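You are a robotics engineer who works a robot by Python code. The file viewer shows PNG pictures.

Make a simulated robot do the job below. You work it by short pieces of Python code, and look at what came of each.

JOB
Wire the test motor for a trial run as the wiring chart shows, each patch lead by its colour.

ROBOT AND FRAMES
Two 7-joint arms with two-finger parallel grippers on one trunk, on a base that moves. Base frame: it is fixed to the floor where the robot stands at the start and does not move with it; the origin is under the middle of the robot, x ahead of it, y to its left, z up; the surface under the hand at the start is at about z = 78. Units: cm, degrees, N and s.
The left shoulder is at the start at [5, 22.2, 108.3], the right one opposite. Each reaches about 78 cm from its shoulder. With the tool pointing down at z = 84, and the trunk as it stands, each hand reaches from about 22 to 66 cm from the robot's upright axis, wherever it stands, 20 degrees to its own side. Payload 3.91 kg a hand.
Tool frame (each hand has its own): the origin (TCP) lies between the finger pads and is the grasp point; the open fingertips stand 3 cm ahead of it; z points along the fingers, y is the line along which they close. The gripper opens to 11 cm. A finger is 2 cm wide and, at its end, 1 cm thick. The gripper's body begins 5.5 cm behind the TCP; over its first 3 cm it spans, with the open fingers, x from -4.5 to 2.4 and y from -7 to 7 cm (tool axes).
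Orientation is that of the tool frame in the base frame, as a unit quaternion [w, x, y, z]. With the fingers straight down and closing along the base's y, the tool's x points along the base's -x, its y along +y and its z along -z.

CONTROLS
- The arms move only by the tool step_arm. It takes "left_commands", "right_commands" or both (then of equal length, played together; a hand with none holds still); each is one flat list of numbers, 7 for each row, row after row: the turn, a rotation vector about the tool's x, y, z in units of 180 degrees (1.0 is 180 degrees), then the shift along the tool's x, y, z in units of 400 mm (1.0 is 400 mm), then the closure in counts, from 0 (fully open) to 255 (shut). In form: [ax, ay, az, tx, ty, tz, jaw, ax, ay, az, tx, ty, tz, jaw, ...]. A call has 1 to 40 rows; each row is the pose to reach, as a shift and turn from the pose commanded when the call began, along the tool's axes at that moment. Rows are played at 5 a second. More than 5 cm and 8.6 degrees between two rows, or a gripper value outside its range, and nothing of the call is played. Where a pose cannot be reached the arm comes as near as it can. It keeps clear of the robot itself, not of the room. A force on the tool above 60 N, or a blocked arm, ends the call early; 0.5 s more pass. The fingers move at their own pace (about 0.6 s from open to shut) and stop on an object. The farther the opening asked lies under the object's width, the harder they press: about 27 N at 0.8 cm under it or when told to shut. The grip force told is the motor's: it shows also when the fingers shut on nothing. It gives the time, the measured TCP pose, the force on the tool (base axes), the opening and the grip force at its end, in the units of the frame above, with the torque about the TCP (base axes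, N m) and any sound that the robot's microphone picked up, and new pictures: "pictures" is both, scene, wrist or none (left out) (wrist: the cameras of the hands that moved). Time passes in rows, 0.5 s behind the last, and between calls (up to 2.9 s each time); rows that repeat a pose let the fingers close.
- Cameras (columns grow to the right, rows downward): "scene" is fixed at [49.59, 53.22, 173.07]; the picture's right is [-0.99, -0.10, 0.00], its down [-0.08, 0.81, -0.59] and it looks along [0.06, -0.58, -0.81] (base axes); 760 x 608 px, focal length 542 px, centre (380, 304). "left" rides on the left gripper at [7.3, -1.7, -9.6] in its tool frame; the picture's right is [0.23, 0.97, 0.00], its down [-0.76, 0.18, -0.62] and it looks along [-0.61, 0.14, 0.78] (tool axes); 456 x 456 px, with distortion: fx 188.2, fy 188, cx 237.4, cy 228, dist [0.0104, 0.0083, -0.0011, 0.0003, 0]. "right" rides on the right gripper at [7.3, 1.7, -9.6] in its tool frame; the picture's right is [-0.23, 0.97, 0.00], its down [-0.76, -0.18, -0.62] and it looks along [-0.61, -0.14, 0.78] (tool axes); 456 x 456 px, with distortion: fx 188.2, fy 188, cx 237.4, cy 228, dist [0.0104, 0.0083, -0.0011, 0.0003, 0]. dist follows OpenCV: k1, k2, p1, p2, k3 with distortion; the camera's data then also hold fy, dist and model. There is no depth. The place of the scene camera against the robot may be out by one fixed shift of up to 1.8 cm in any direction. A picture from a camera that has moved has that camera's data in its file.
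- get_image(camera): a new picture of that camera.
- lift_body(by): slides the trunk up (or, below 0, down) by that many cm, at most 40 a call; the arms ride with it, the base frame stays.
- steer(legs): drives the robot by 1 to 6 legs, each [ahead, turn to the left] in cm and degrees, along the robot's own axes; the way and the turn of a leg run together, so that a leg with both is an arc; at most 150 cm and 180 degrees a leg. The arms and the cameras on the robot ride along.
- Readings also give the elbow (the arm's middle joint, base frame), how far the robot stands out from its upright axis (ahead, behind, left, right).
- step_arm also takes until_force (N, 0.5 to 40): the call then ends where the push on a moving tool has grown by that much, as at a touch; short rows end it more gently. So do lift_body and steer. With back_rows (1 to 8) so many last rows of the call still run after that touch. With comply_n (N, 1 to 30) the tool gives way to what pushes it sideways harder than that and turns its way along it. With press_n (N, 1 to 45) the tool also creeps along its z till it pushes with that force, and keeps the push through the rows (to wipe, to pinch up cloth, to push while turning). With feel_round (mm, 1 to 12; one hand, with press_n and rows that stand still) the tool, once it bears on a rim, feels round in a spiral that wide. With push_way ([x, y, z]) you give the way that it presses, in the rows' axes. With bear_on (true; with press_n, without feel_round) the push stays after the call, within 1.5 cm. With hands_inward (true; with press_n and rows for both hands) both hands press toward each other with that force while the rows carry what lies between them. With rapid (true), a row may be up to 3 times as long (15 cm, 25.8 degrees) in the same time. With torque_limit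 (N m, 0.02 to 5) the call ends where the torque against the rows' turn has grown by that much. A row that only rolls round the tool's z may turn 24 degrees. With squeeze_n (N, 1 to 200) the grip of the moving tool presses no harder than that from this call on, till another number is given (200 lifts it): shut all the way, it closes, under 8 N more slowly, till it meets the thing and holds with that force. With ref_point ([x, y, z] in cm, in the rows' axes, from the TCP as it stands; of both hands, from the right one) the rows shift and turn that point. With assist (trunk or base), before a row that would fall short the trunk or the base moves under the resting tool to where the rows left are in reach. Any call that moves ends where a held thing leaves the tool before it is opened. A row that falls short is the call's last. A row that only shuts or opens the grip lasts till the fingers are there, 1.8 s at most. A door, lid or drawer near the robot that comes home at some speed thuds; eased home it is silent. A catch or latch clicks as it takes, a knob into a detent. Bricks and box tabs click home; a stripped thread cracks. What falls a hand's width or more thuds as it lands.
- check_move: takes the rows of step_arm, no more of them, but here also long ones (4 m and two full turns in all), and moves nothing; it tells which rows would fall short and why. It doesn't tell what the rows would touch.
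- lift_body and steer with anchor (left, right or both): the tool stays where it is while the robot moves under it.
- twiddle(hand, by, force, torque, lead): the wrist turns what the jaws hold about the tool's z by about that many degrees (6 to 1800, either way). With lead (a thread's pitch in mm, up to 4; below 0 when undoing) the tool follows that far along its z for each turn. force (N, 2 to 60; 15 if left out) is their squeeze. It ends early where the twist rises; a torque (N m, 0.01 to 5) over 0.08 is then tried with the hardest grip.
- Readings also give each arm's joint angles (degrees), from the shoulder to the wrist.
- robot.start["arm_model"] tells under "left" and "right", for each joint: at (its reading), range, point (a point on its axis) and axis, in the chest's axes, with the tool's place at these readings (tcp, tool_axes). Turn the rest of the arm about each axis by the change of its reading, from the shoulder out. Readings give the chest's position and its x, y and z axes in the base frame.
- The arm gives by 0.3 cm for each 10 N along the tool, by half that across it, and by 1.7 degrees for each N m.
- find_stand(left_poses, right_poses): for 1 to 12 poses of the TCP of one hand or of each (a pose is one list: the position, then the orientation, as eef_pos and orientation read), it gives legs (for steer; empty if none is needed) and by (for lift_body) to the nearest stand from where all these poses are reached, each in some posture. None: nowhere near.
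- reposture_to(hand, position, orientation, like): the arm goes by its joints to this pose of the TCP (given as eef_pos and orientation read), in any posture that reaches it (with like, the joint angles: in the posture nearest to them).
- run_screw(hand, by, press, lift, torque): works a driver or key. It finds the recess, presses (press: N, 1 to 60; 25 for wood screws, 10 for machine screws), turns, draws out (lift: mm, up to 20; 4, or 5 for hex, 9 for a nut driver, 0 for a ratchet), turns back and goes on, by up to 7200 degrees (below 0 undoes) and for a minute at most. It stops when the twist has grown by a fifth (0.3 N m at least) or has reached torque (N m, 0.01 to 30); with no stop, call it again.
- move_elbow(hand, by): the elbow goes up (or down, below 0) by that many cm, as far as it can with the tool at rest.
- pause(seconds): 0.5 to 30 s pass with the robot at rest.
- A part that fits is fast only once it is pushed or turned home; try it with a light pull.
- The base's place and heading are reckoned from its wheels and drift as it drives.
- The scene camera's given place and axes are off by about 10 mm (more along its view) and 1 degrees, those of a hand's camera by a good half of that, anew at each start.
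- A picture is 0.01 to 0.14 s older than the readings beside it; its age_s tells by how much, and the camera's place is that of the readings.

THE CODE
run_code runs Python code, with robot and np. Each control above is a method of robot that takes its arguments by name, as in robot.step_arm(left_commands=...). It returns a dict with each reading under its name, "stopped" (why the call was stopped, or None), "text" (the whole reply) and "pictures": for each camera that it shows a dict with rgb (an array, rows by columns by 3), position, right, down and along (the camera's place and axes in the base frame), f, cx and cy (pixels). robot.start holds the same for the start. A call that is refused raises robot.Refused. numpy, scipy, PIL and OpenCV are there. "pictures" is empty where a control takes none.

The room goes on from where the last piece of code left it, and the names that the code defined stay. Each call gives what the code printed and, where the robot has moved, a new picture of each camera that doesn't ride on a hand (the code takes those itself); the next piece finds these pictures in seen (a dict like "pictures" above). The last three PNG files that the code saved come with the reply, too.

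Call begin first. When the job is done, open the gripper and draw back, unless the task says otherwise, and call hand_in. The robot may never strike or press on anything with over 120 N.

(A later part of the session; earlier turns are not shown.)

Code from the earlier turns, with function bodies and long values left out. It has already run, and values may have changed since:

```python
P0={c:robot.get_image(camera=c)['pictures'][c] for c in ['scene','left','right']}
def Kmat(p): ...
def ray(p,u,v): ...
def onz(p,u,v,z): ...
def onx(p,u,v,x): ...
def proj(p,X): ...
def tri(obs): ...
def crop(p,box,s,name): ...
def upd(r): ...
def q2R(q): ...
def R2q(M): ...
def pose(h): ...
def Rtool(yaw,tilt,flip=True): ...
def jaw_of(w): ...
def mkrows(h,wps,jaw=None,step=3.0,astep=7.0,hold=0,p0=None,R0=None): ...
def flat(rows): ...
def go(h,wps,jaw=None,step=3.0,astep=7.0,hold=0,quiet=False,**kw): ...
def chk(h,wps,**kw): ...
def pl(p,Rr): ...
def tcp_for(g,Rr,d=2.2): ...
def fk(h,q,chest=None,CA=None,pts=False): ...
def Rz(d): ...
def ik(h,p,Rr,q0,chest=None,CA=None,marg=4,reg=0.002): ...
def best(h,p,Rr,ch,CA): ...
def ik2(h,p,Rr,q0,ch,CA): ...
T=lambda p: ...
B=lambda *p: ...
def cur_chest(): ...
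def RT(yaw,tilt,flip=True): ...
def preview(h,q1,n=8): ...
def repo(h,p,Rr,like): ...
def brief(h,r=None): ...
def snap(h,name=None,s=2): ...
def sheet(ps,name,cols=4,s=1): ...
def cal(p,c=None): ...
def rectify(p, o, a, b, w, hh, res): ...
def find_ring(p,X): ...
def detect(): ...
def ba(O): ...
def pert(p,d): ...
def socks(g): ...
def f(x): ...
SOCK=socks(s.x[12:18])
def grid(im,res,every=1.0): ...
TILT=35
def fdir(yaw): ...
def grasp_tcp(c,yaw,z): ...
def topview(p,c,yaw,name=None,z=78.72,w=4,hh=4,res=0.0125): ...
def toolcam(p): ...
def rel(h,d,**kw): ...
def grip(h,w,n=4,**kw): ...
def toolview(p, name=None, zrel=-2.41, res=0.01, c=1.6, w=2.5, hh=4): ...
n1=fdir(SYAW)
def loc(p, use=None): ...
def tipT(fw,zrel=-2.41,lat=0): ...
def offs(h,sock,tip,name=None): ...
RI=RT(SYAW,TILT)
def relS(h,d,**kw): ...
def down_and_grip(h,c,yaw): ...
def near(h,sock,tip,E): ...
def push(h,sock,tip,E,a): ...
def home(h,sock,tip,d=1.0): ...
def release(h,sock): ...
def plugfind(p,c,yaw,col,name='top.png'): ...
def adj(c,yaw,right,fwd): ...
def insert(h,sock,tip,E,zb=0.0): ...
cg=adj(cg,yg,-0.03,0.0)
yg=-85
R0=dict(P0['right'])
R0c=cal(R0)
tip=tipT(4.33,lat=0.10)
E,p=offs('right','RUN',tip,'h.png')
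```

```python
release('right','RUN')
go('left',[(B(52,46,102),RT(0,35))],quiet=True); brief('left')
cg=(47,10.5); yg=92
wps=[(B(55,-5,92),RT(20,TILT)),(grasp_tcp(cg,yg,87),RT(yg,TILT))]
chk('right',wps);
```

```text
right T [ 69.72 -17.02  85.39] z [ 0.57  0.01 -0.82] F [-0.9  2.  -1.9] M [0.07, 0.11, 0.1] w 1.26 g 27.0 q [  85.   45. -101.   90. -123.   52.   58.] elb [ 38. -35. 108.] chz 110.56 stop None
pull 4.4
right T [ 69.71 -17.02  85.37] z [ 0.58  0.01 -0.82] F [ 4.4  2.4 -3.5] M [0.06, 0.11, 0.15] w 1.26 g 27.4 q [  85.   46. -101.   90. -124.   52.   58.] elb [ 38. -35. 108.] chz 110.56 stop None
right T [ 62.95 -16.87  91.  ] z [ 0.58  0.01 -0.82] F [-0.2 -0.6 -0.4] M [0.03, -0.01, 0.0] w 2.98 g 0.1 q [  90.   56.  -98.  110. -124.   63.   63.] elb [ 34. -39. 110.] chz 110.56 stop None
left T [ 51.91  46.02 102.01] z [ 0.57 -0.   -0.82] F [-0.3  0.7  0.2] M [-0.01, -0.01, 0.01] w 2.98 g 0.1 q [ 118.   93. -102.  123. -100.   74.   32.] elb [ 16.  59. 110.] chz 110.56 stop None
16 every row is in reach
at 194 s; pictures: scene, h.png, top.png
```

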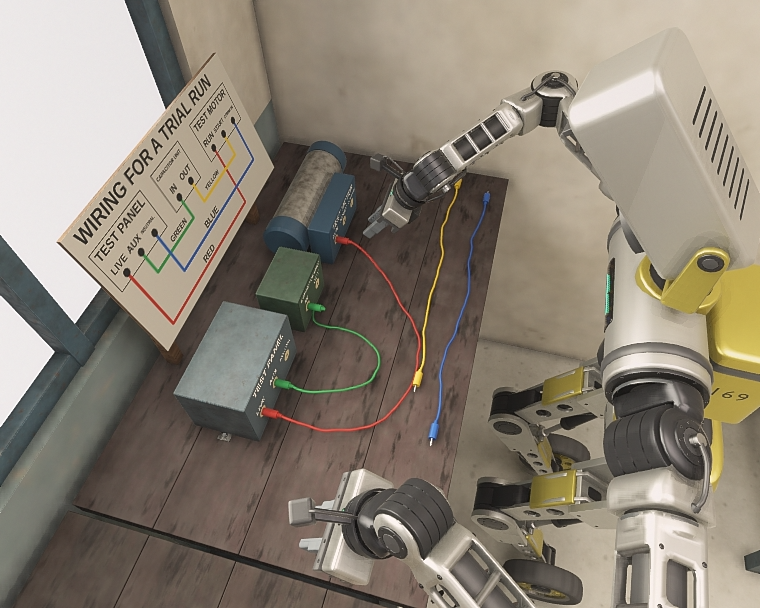

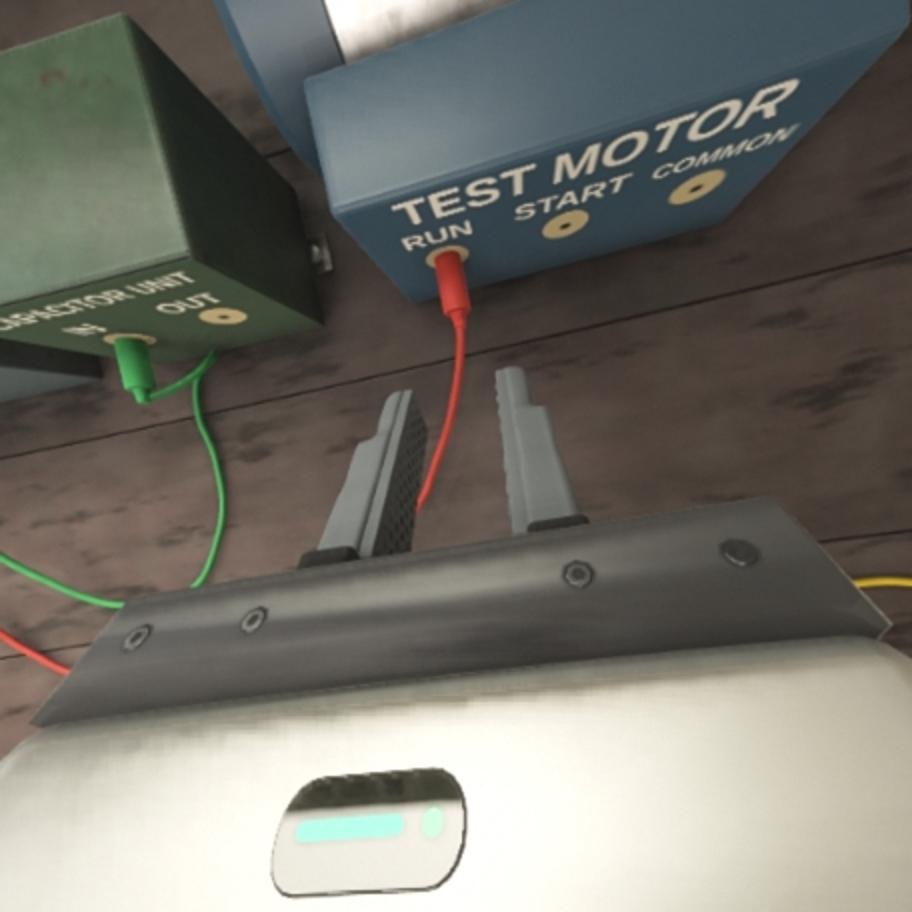

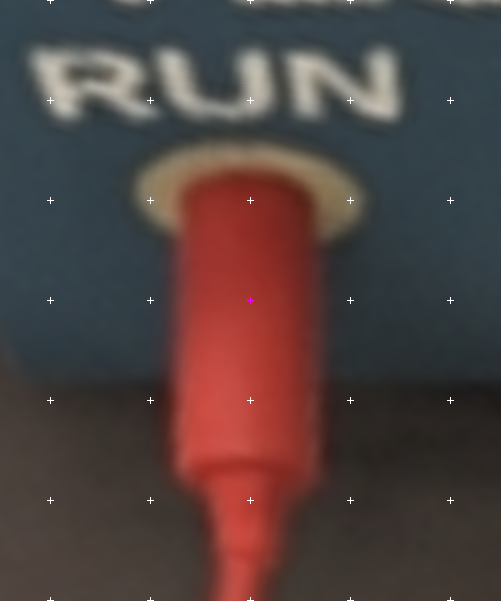

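```python
go('right',wps[:1],jaw=jaw_of(3.4)); go('right',wps[1:],hold=1)
p=snap('right','h.png')
cg,yg=plugfind(p,cg,yg,'yellow')
topview(cal(p),cg,yg,'wide.png',w=10,hh=10,res=0.02);
```

```text
right T [55.03 -4.93 92.02] z [ 0.54  0.19 -0.82] F [-0.8 -0.   0.5] M [0.03, -0.01, 0.01] w 3.4 g 0.0 q [  89.   48.  -96.  126. -126.   69.   66.] elb [ 37. -36. 110.] chz 110.56 stop None
["right joints allow a turn about the tool's z of: [160.0, -270.0]"]
right T [46.97  8.77 87.02] z [-0.03  0.58 -0.82] F [ 0.4  0.2 -0.9] M [-0.01, 0.0, 0.01] w 3.4 g 0.0 q [ 83.  33. -98. 113. -90.  47. -16.] elb [ 42. -30. 107.] chz 110.56 stop None
["right joints allow a turn about the tool's z of: [270.0, -150.0]"]
not found
at 198 s; pictures: scene, h.png, top.png, wide.png
```

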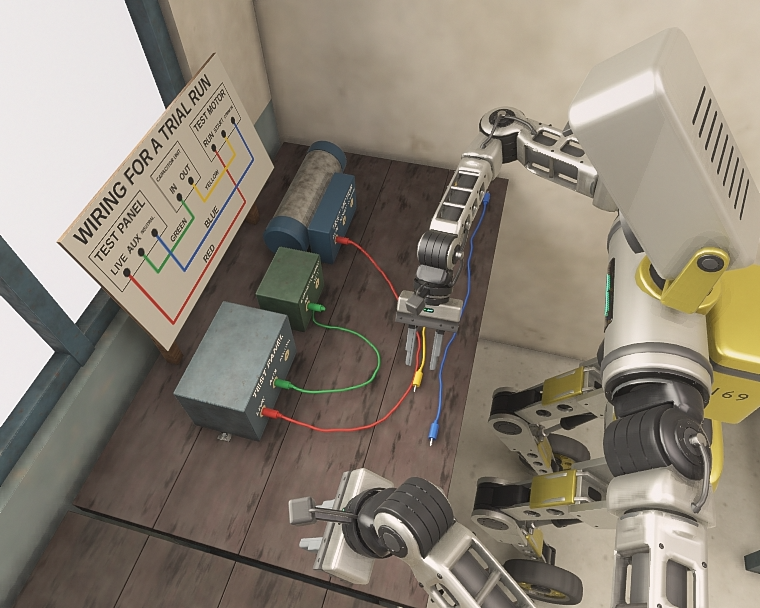

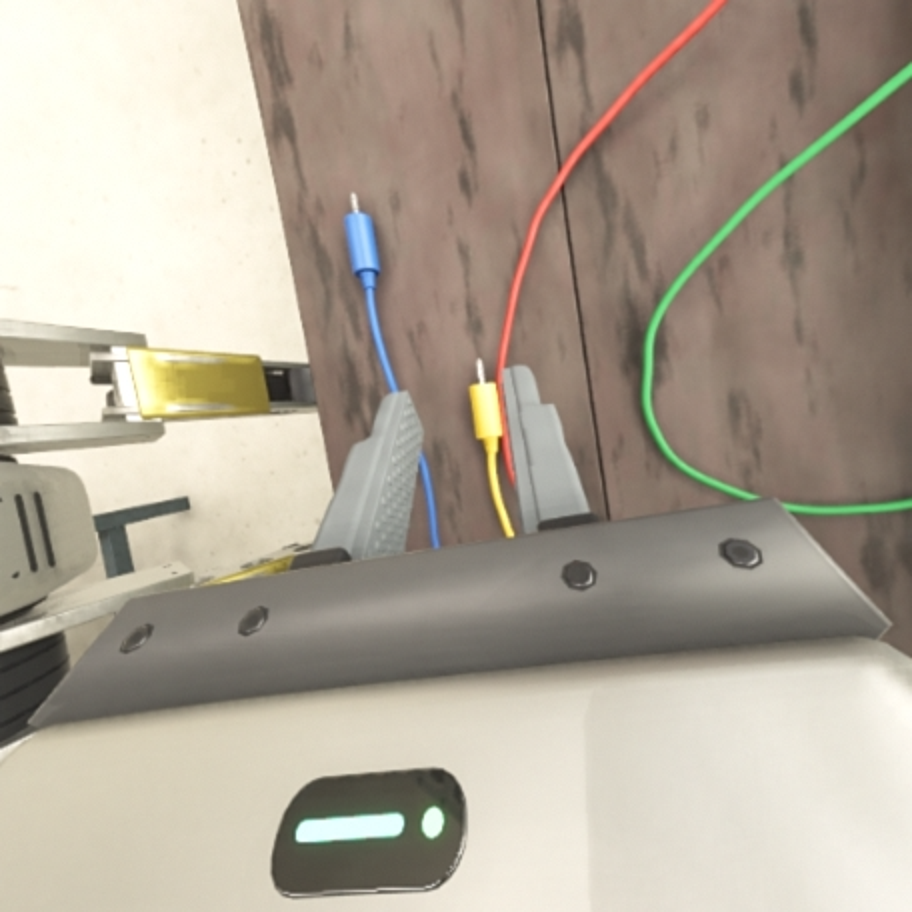

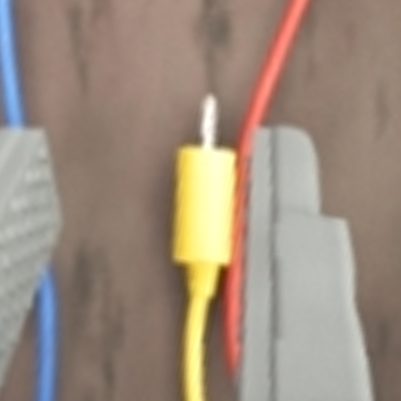

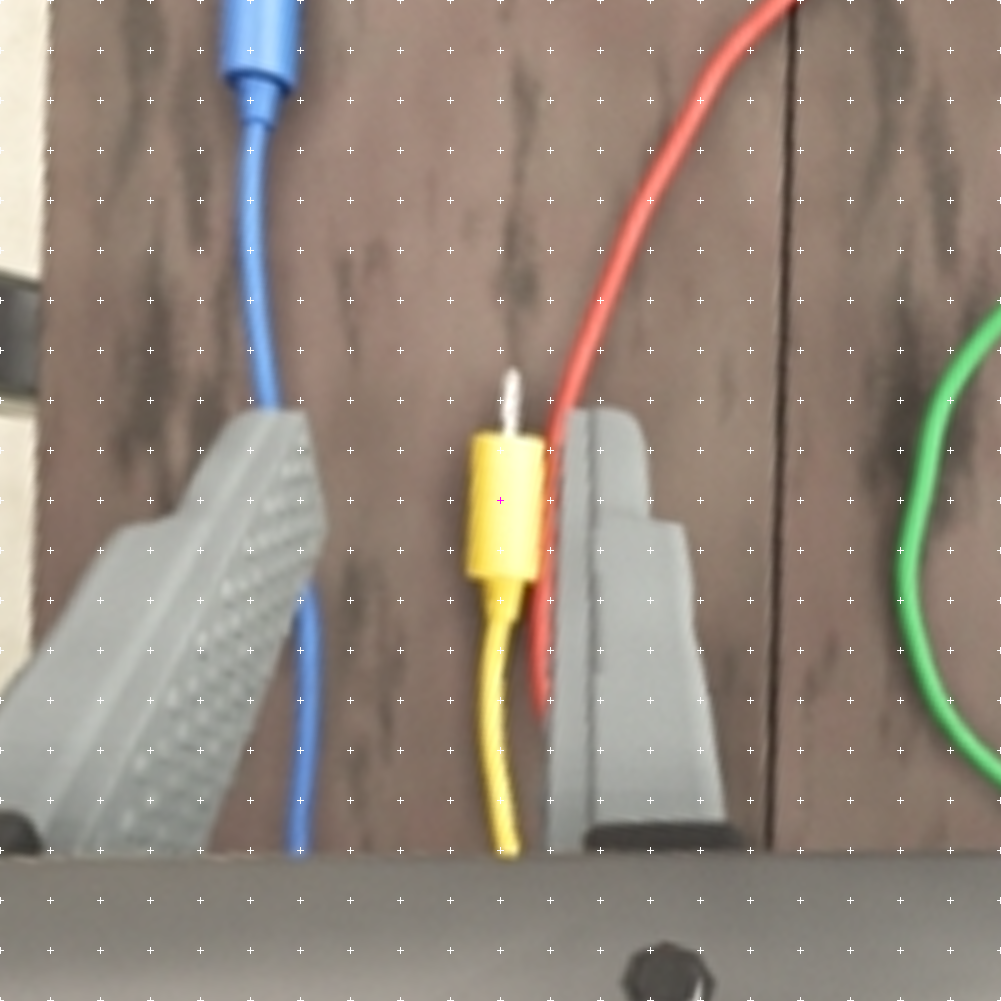

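```python
yc=adj((47,10.5),92,0.1,-0.12); print(yc)
rc=adj((47,10.5),92,2.55,5.0); print(rc); ry=69
def cable_tcp(c,yaw,z): return B(c[0],c[1],z)-0.95*fdir(yaw)
go('right',[(cable_tcp(rc,ry,83),RT(ry,TILT))],jaw=jaw_of(2.0),hold=1,quiet=True)
go('right',[(cable_tcp(rc,ry,80.6),RT(ry,TILT))],step=0.15,until_force=3)
snap('right','h.png');
```

```text
[47.1  10.38]
[49.37 15.59]
right T [48.95 14.6  81.05] z [ 0.21  0.54 -0.82] F [-0.1 -0.   0.5] M [-0.02, -0.03, 0.0] w 1.97 g 0.0 q [  80.   19. -106.  106. -124.   43.   32.] elb [ 44. -23. 104.] chz 110.44 stop stopped in row 16 (right hand): the force on the tool changed by as much as was asked; the commanded pose now lies on the row's line, as far along as the tool got
["right joints allow a turn about the tool's z of: [190.0, -280.0]", "stopped in row 16 (right hand): the force on the tool changed by as much as was asked; the commanded pose now lies on the row's line, as far along as the tool got"]
at 203 s; pictures: scene, h.png
```

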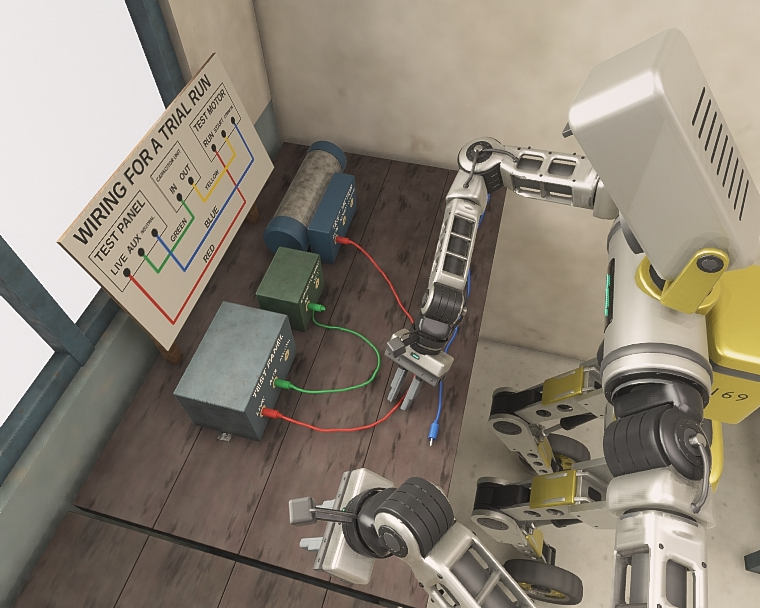

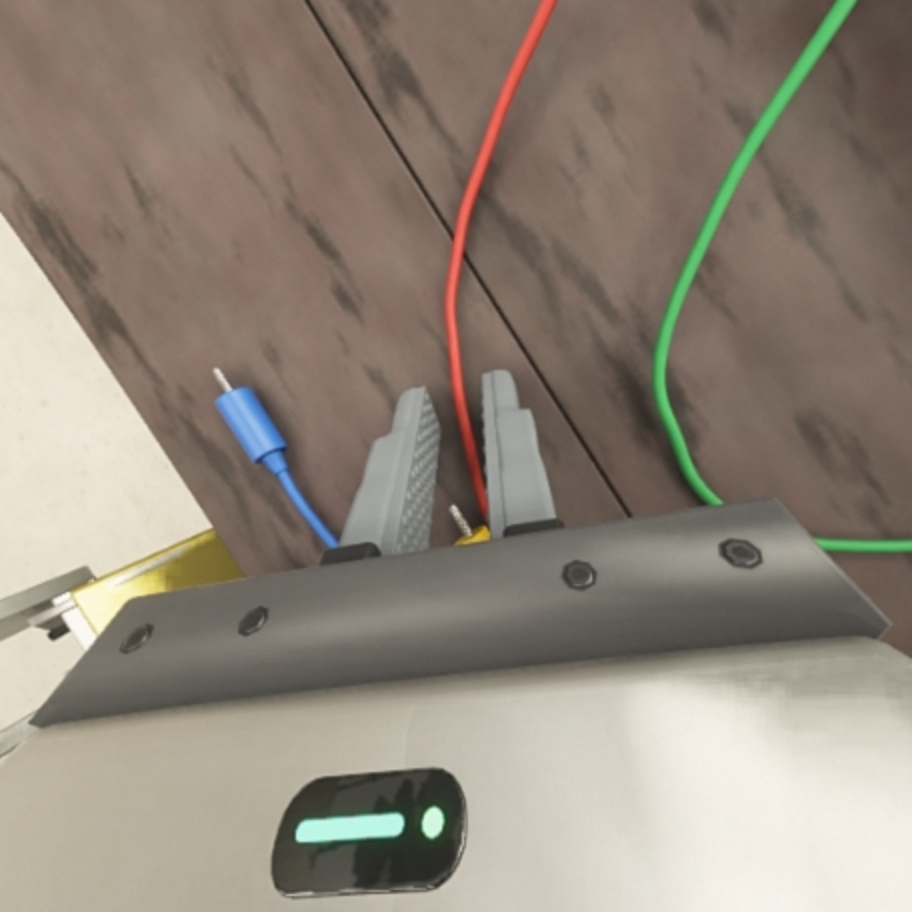

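```python
rel('right',(0,0,0.04),quiet=True)
grip('right',0.15,3)
go('right',[(cable_tcp(rc,ry,81.4),None),(cable_tcp((53.5,17.3),95,81.4),RT(95,TILT)),(cable_tcp((53.5,17.3),95,81.2),None)],step=0.6,astep=4,until_force=5,hold=2)
grip('right',1.8,2,quiet=True)
rel('right',(0,0,4),quiet=True)
cg=yc; yg=89
go('right',[(grasp_tcp(cg,yg,85),RT(yg,TILT))],jaw=jaw_of(3.0),hold=2)
p=snap('right','h.png'); topview(cal(p),cg,yg,'top.png',w=5,hh=5);
```

```text
right T [48.95 14.61 81.06] z [ 0.21  0.54 -0.82] F [0.6 0.  1.3] M [0.0, 0.02, -0.02] w 0.23 g 26.8 q [  80.   18. -106.  106. -124.   43.   32.] elb [ 44. -23. 104.] chz 110.45 stop None
["right joints allow a turn about the tool's z of: [190.0, -280.0]"]
right T [53.62 16.43 81.18] z [-0.05  0.57 -0.82] F [-0.  -0.4 -0.3] M [-0.01, -0.02, -0.01] w 0.23 g 26.8 q [  79.   13. -102.   83.  -80.   43.  -32.] elb [ 44. -20. 105.] chz 110.43 stop None
["right joints allow a turn about the tool's z of: [260.0, -140.0]"]
right T [47.23  8.78 85.11] z [ 0.    0.57 -0.82] F [1.3 0.4 0.4] M [-0.01, 0.01, 0.03] w 3.01 g 0.0 q [  88.   31. -107.  113.  -93.   39.   -9.] elb [ 42. -30. 109.] chz 110.18 stop None
["right joints allow a turn about the tool's z of: [180.0, -160.0]"]
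at 211 s; pictures: scene, h.png, top.png
```

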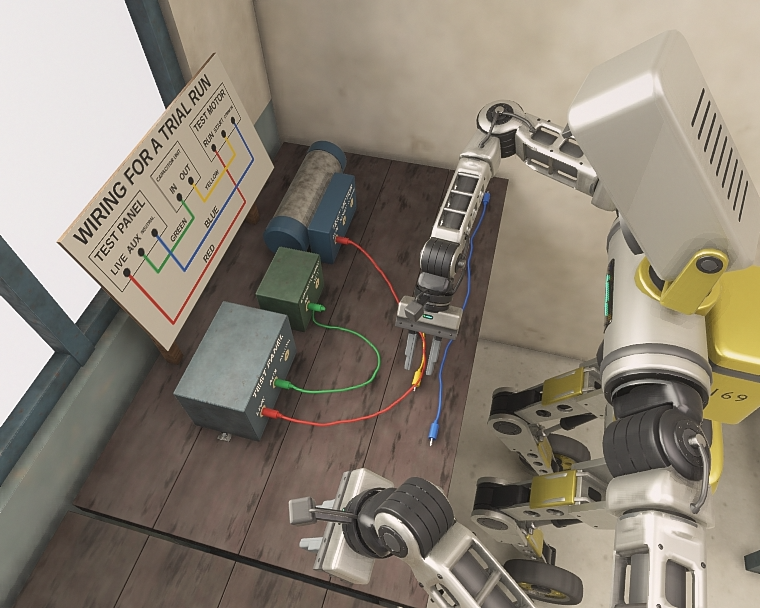

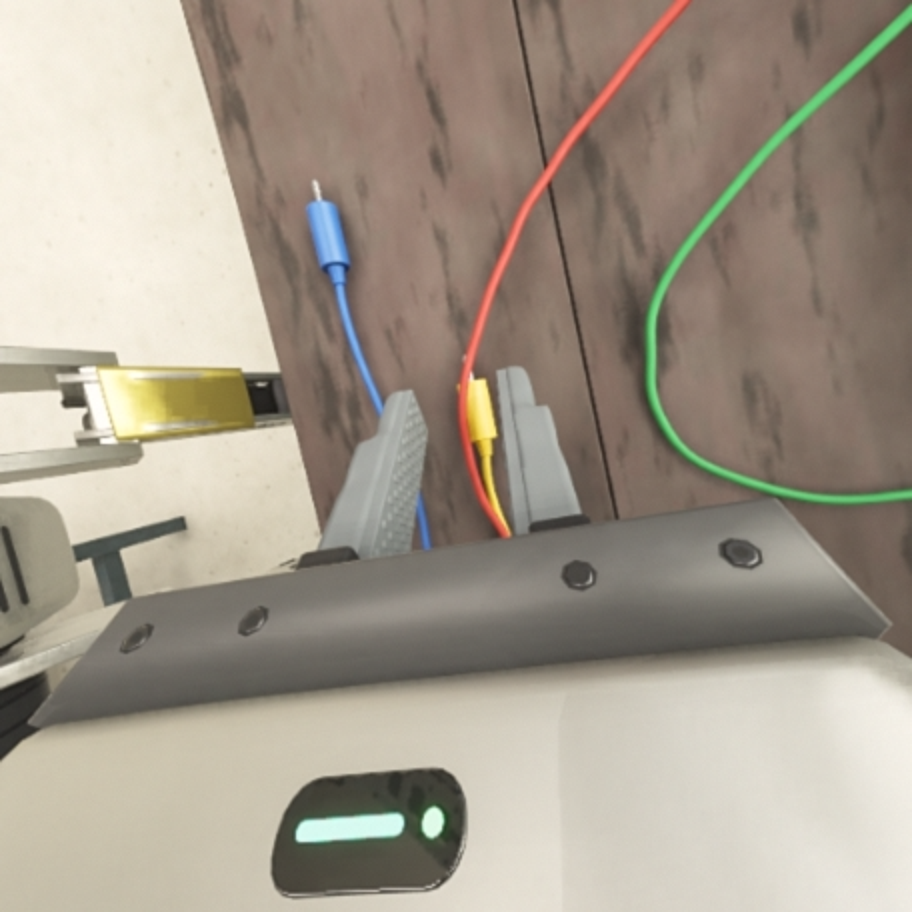

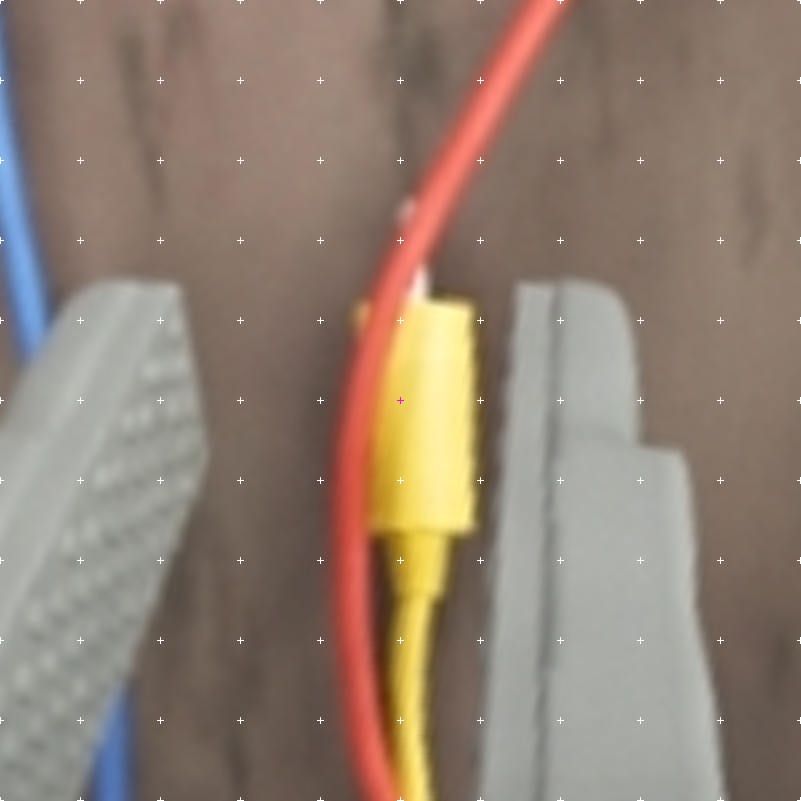

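```python
rel('right',(0,0,5),quiet=True)
go('right',[(B(50,-8,94),RT(70,TILT))])
go('left',[(B(54,30,96),RT(10,TILT)),(B(53,21,89),RT(25,TILT))],hold=1)
p=snap('left','h.png'); topview(cal(p),(58,20),0,'top.png',z=78.3,w=14,hh=14,res=0.028);
```

```text
right T [49.83 -7.95 94.09] z [ 0.2   0.54 -0.82] F [0.  0.4 0.5] M [0.01, -0.02, -0.02] w 3.01 g 0.0 q [ 100.   65. -103.  125.  -80.   50.  -14.] elb [ 30. -42. 112.] chz 110.16 stop None
["right joints allow a turn about the tool's z of: [200.0, -150.0]"]
left T [52.96 20.82 88.93] z [ 0.52  0.24 -0.82] F [ 0.8 -0.3  0.4] M [0.02, 0.02, 0.01] w 2.98 g 0.1 q [  96.   34. -108.  124. -126.   91.  119.] elb [ 41.  44. 112.] chz 110.46 stop None
["left joints allow a turn about the tool's z of: [310.0, -80.0]"]
at 216 s; pictures: scene, h.png, top.png
```

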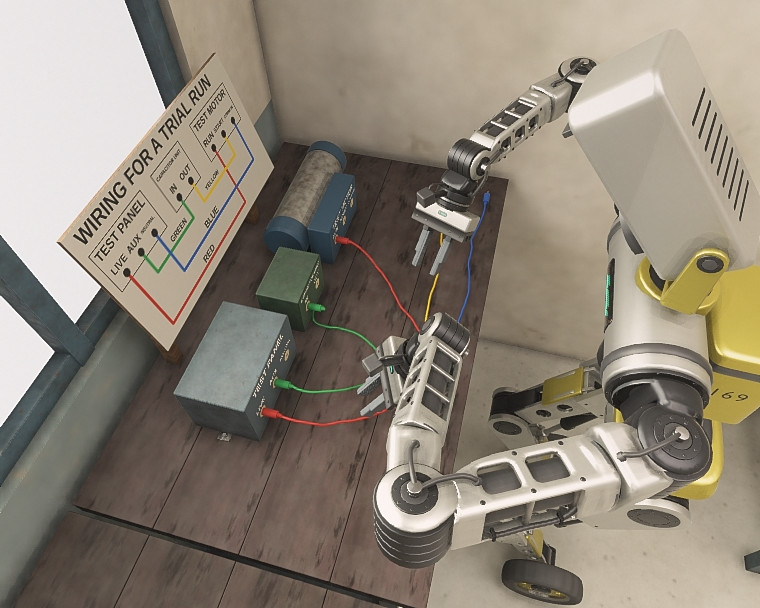

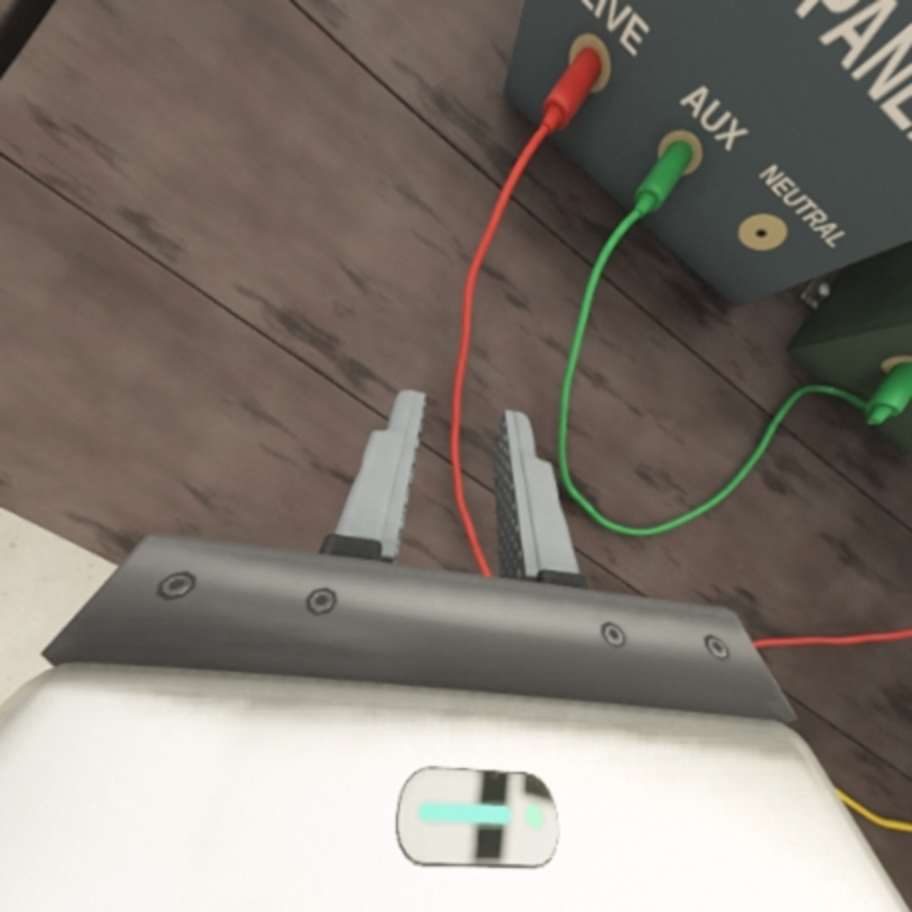

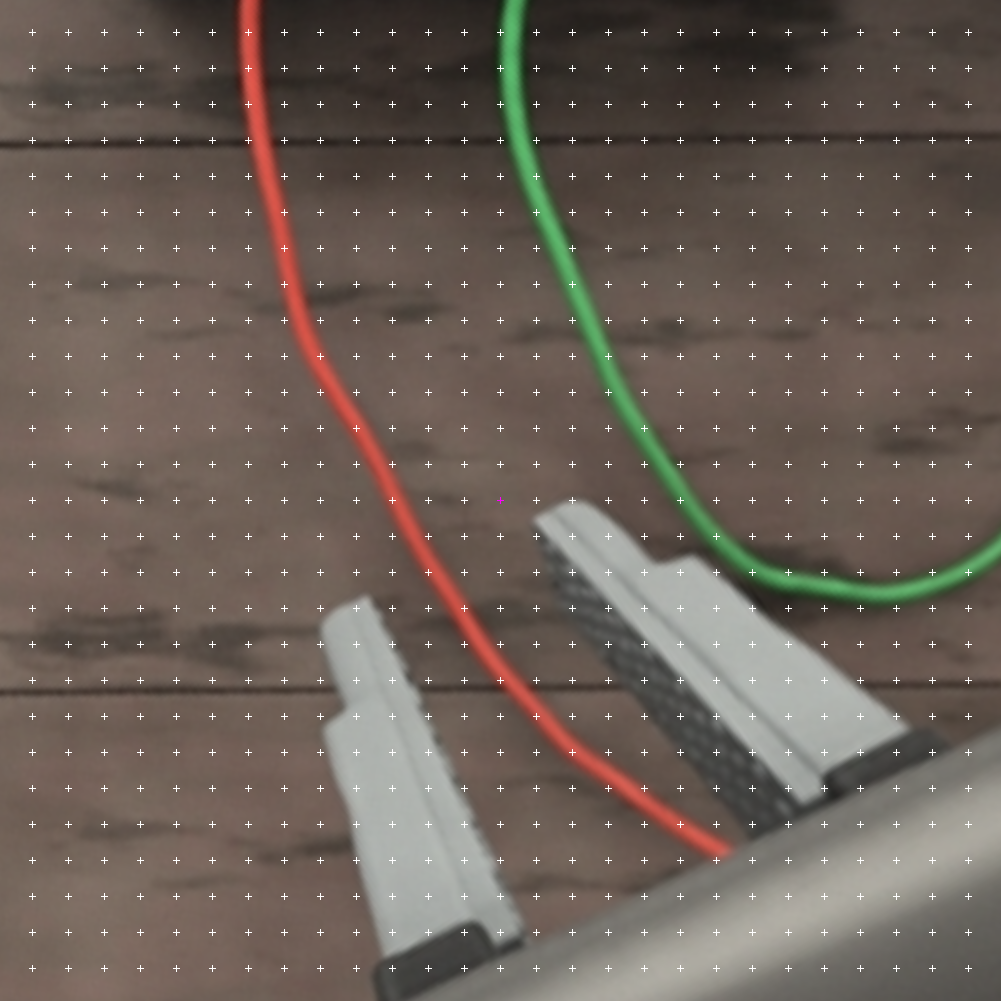

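```python
rc=(53.8,20.56); ry=35
go('left',[(cable_tcp(rc,ry,82.5),RT(ry,TILT))],jaw=jaw_of(2.2),hold=1,quiet=True)
go('left',[(cable_tcp(rc,ry,80.6),RT(ry,TILT))],step=0.15,until_force=3,quiet=True); brief('left')
rel('left',(0,0,0.04),quiet=True)
grip('left',0.15,3,quiet=True); brief('left')
go('left',[(cable_tcp((54,22),ry,84.5),None),(cable_tcp((56,27),20,84.5),RT(20,TILT))],step=0.5,astep=3,until_force=3,quiet=True); brief('left')
snap('left','h.png');
```

```text
left T [53.02 20.04 81.04] z [ 0.47  0.33 -0.82] F [-0.2 -0.2  0.2] M [0.01, -0.02, -0.01] w 2.18 g 0.1 q [  84.   27. -113.  114. -134.   92.  131.] elb [ 43.  41. 107.] chz 111.09 stop stopped in row 13 (left hand): the force on the tool changed by as much as was asked; the commanded pose now lies on the row's line, as far along as the tool got
left T [53.03 20.04 81.04] z [ 0.47  0.33 -0.82] F [ 0.1 -0.3  0.5] M [-0.02, 0.02, -0.01] w 0.31 g 27.2 q [  84.   27. -113.  114. -134.   92.  131.] elb [ 43.  41. 107.] chz 111.1 stop None
left T [55.17 26.7  84.44] z [ 0.54  0.2  -0.82] F [0.  0.4 0.1] M [0.02, 0.03, -0.01] w 0.31 g 27.5 q [  91.   46. -114.  122. -138.   78.  109.] elb [ 38.  49. 110.] chz 111.1 stop None
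at 226 s; pictures: scene, h.png
```

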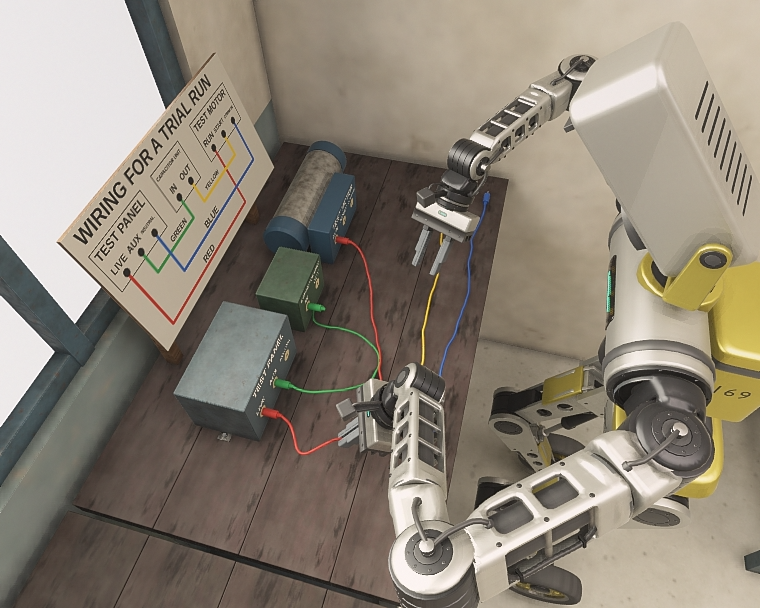

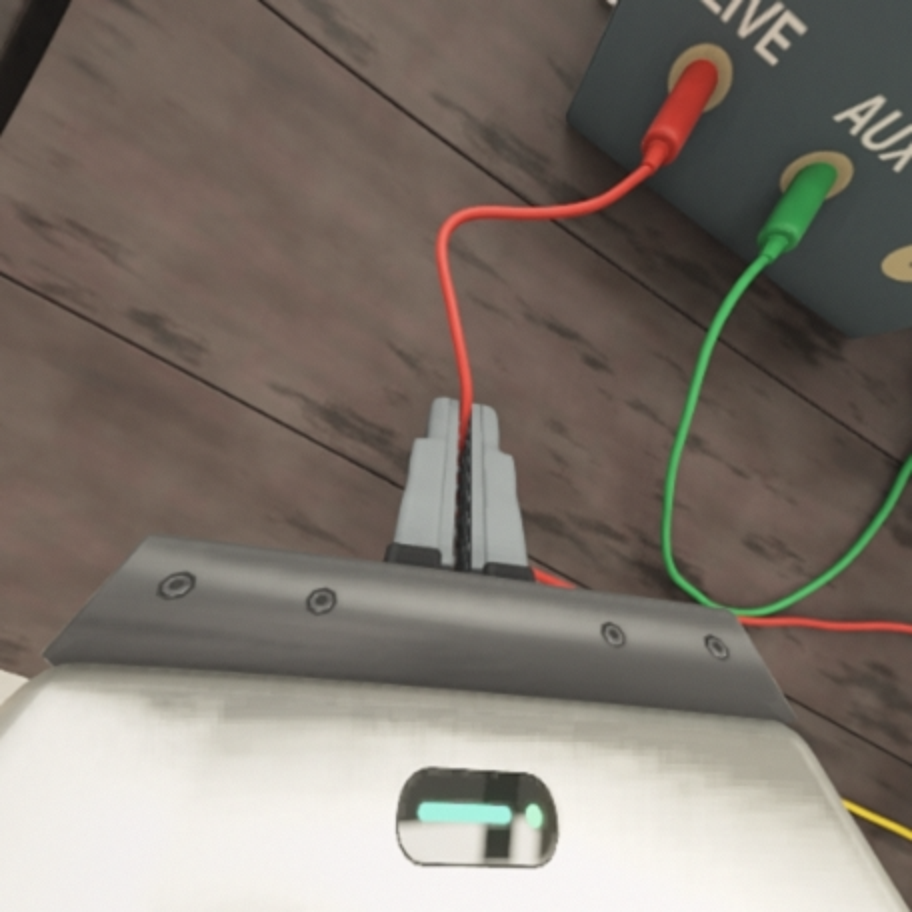

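```python
go('left',[(cable_tcp((56,27),0,84.5),RT(0,TILT))],step=0.5,astep=3,until_force=3,quiet=True); brief('left')
cg=(47.3,10.3); yg=90
go('right',[(grasp_tcp(cg,yg,85),RT(yg,TILT))],jaw=jaw_of(3.4),step=2,hold=2)
p=snap('right','h.png'); topview(cal(p),cg,yg,'top.png',w=5,hh=5);
```

```text
left T [54.94 27.06 84.57] z [ 0.57 -0.01 -0.82] F [-0.6  0.1  0.3] M [0.0, 0.0, 0.04] w 0.31 g 26.9 q [  93.   54. -117.  125. -142.   63.   89.] elb [ 35.  52. 111.] chz 111.1 stop None
right T [47.22  8.6  84.91] z [ 0.01  0.58 -0.82] F [ 0.3 -0.   0.2] M [0.01, -0.02, 0.02] w 3.42 g 0.0 q [  86.   31. -107.  112.  -95.   39.  -10.] elb [ 42. -30. 109.] chz 111.43 stop None
["right joints allow a turn about the tool's z of: [180.0, -160.0]"]
at 231 s; pictures: scene, h.png, top.png
```

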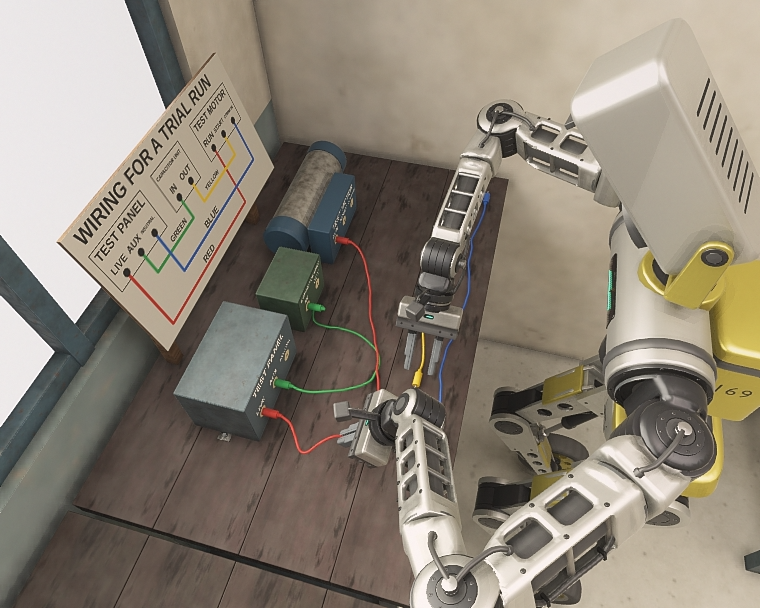

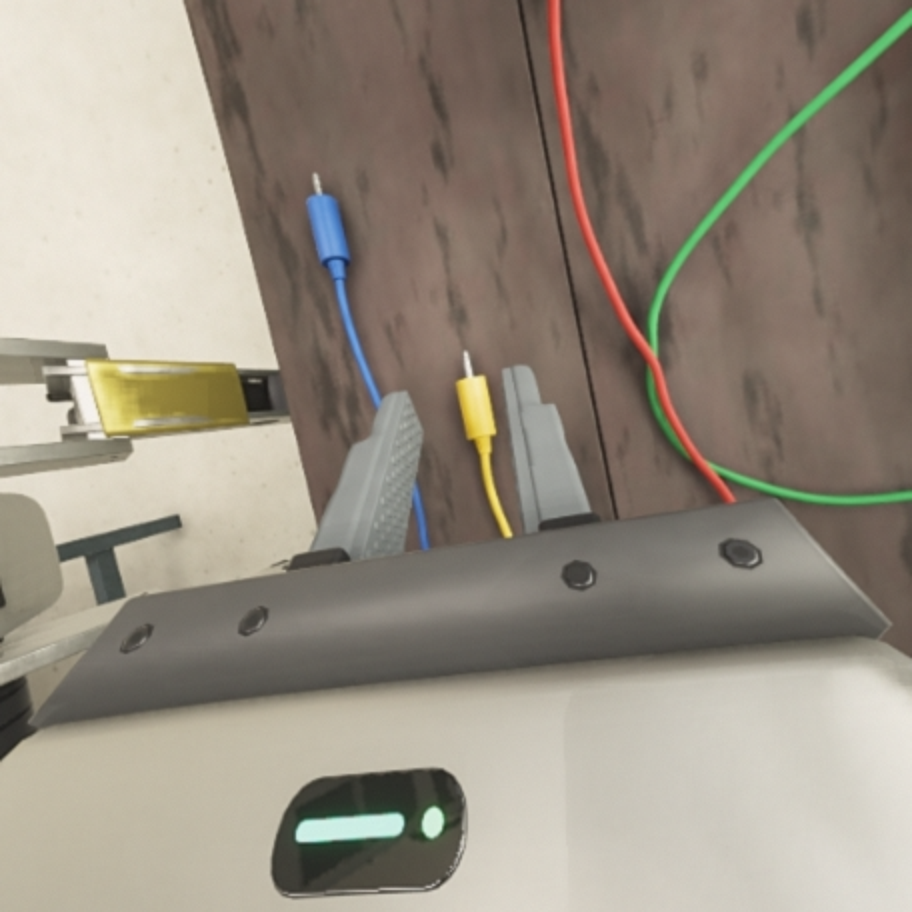

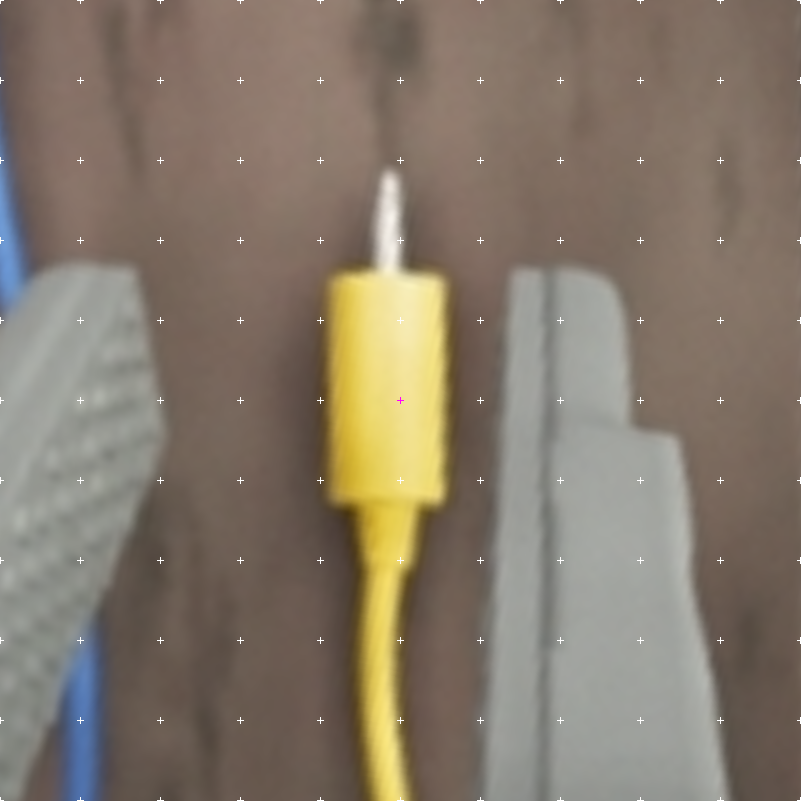

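```python
cg=adj(cg,yg,-0.22,0.0)
down_and_grip('right',cg,yg)
```

```text
right T [47.11  8.77 81.07] z [-0.    0.57 -0.82] F [-0.5  0.8  0.1] M [0.01, 0.01, -0.01] w 3.4 g 0.0 q [  81.   29. -109.  108.  -98.   36.  -12.] elb [ 42. -28. 107.] chz 111.43 stop stopped in row 11 (right hand): the force on the tool changed by as much as was asked; the commanded pose now lies on the row's line, as far along as the tool got
right T [47.05  8.9  81.23] z [-0.    0.57 -0.82] F [-0.2 -0.   0.4] M [0.01, -0.01, 0.02] w 1.28 g 27.0 q [  81.   30. -109.  109.  -98.   36.  -12.] elb [ 42. -29. 107.] chz 111.43 stop None
right T [46.99  8.79 83.03] z [-0.    0.57 -0.82] F [-0.1  0.1 -0.8] M [0.02, 0.01, 0.02] w 1.28 g 26.9 q [  83.   30. -108.  110.  -97.   38.  -11.] elb [ 42. -29. 108.] chz 111.43 stop None
at 238 s; pictures: scene, h.png, top.png
```

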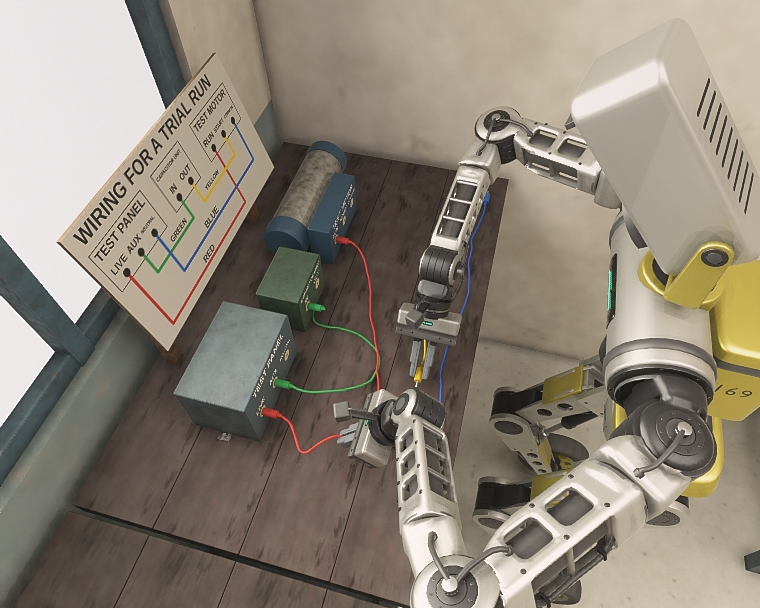

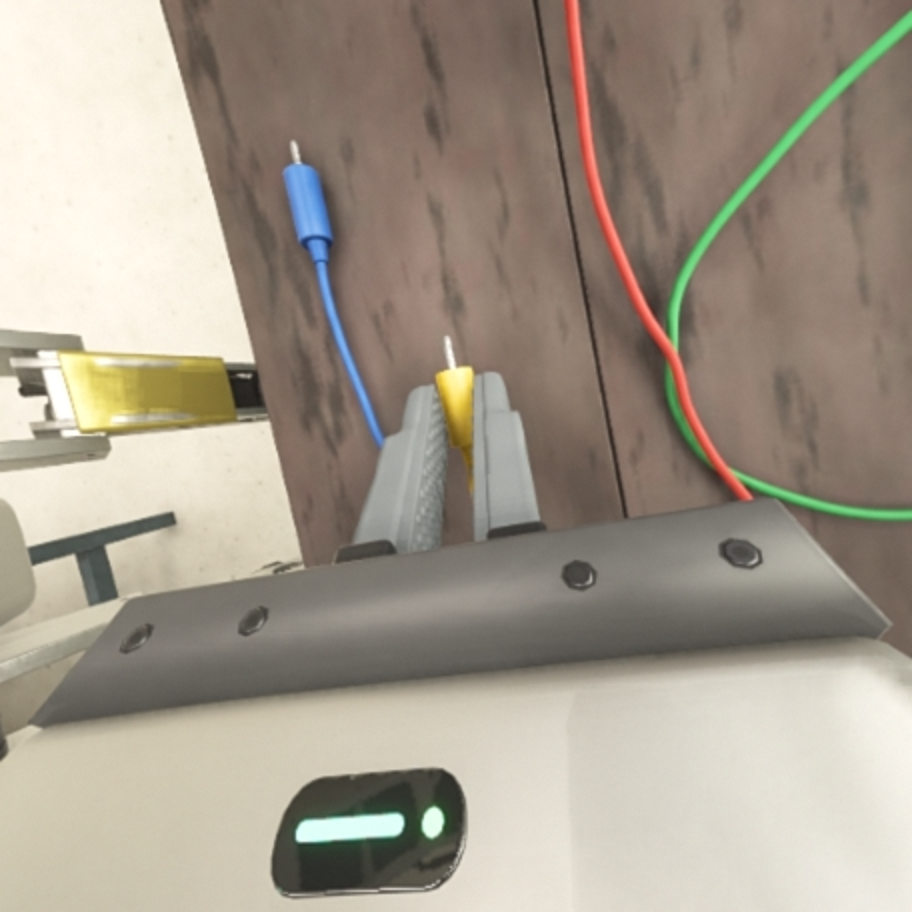

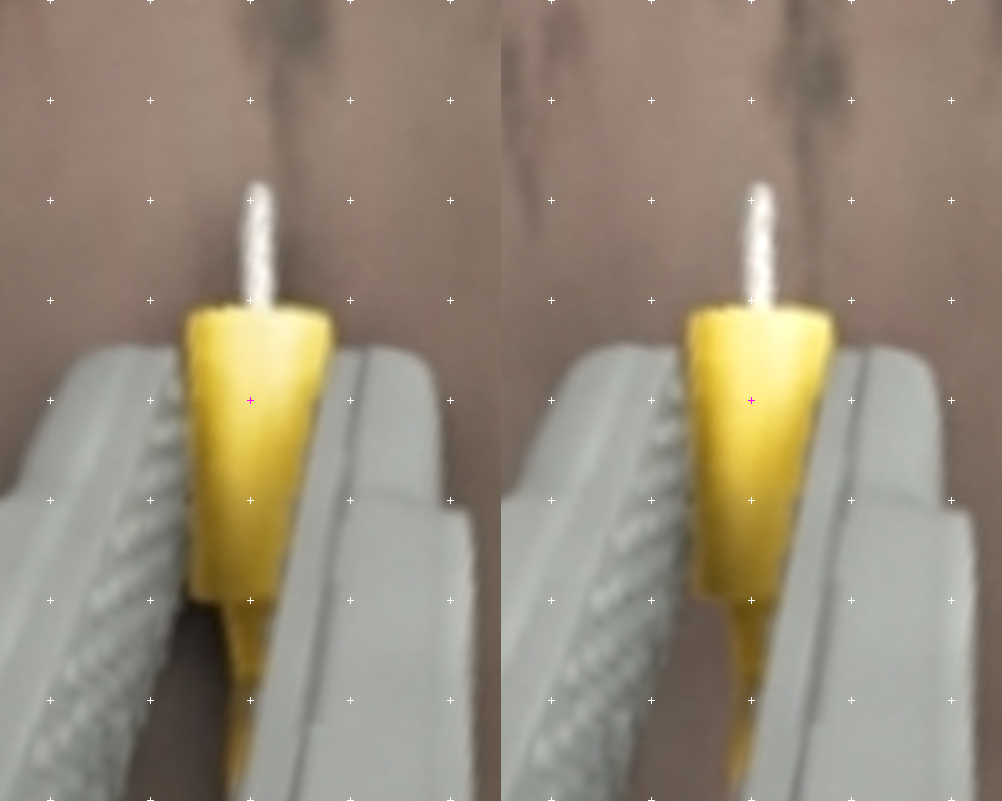

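```python
rel('right',(0,0,4),step=1,quiet=True)
go('left',[(cable_tcp((56,27),0,81.3),RT(0,TILT))],step=0.5,until_force=4,quiet=True); brief('left')
grip('left',2.5,2,quiet=True)
rel('left',(0,0,9),step=2,quiet=True)
go('left',[(B(55,50,102),RT(0,35))],quiet=True); brief('left')
wps=[(B(49,23,87),RT(90,TILT))]
chk('right',wps)
go('right',wps,step=1.2,hold=1)
```

```text
left T [55.2  27.07 81.27] z [ 0.57 -0.01 -0.82] F [ 0.5 -0.  -0.2] M [0.0, 0.0, 0.01] w 0.31 g 26.8 q [  88.   52. -120.  121. -148.   60.   93.] elb [ 36.  51. 110.] chz 111.43 stop None
left T [ 54.98  49.99 101.97] z [ 0.58 -0.   -0.82] F [ 0.6 -1.   0.3] M [-0.01, 0.02, -0.01] w 2.48 g 0.1 q [ 115.   91. -103.  112.  -99.   69.   23.] elb [ 17.  59. 112.] chz 111.39 stop None
5 every row is in reach
right T [48.88 23.01 86.98] z [-0.    0.57 -0.82] F [-0.3 -0.2  0.2] M [0.01, 0.01, 0.0] w 1.28 g 27.1 q [  86.    4. -101.   90.  -91.   44.   -6.] elb [ 45. -16. 109.] chz 111.28 stop None
["right joints allow a turn about the tool's z of: [180.0, -160.0]"]
at 249 s; pictures: scene
```

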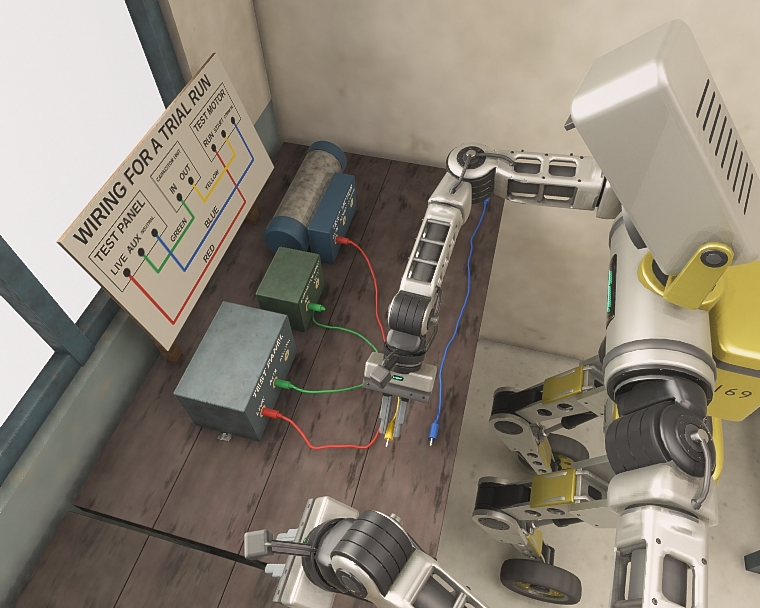

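```python
tip=tipT(4.2,lat=0.09)
go('right',[(B(55,19,88),RT(45,TILT)),(B(60,7,88),RT(5,TILT)),(B(62,-3.9,87),RI)],step=1.5,astep=5,quiet=True)
go('right',[(SOCK['OUT']-3*n1-RI@tip,RI)],step=1,hold=1)
E,p=offs('right','OUT',tip,'h.png')
toolview(p,'top.png',c=3);
```

```text
right T [65.36 -3.87 85.61] z [ 0.58  0.   -0.82] F [-0.2 -0.4 -0.8] M [0.0, 0.01, 0.01] w 1.28 g 27.1 q [  87.   30. -105.   97. -132.   64.   81.] elb [ 42. -29. 109.] chz 111.41 stop None
["right joints allow a turn about the tool's z of: [130.0, -280.0]"]
tip-socket by camera [-2.92  0.07  0.28] by reading [-2.86 -0.    0.25] ['OUT']
at 256 s; pictures: scene, h.png, top.png
```

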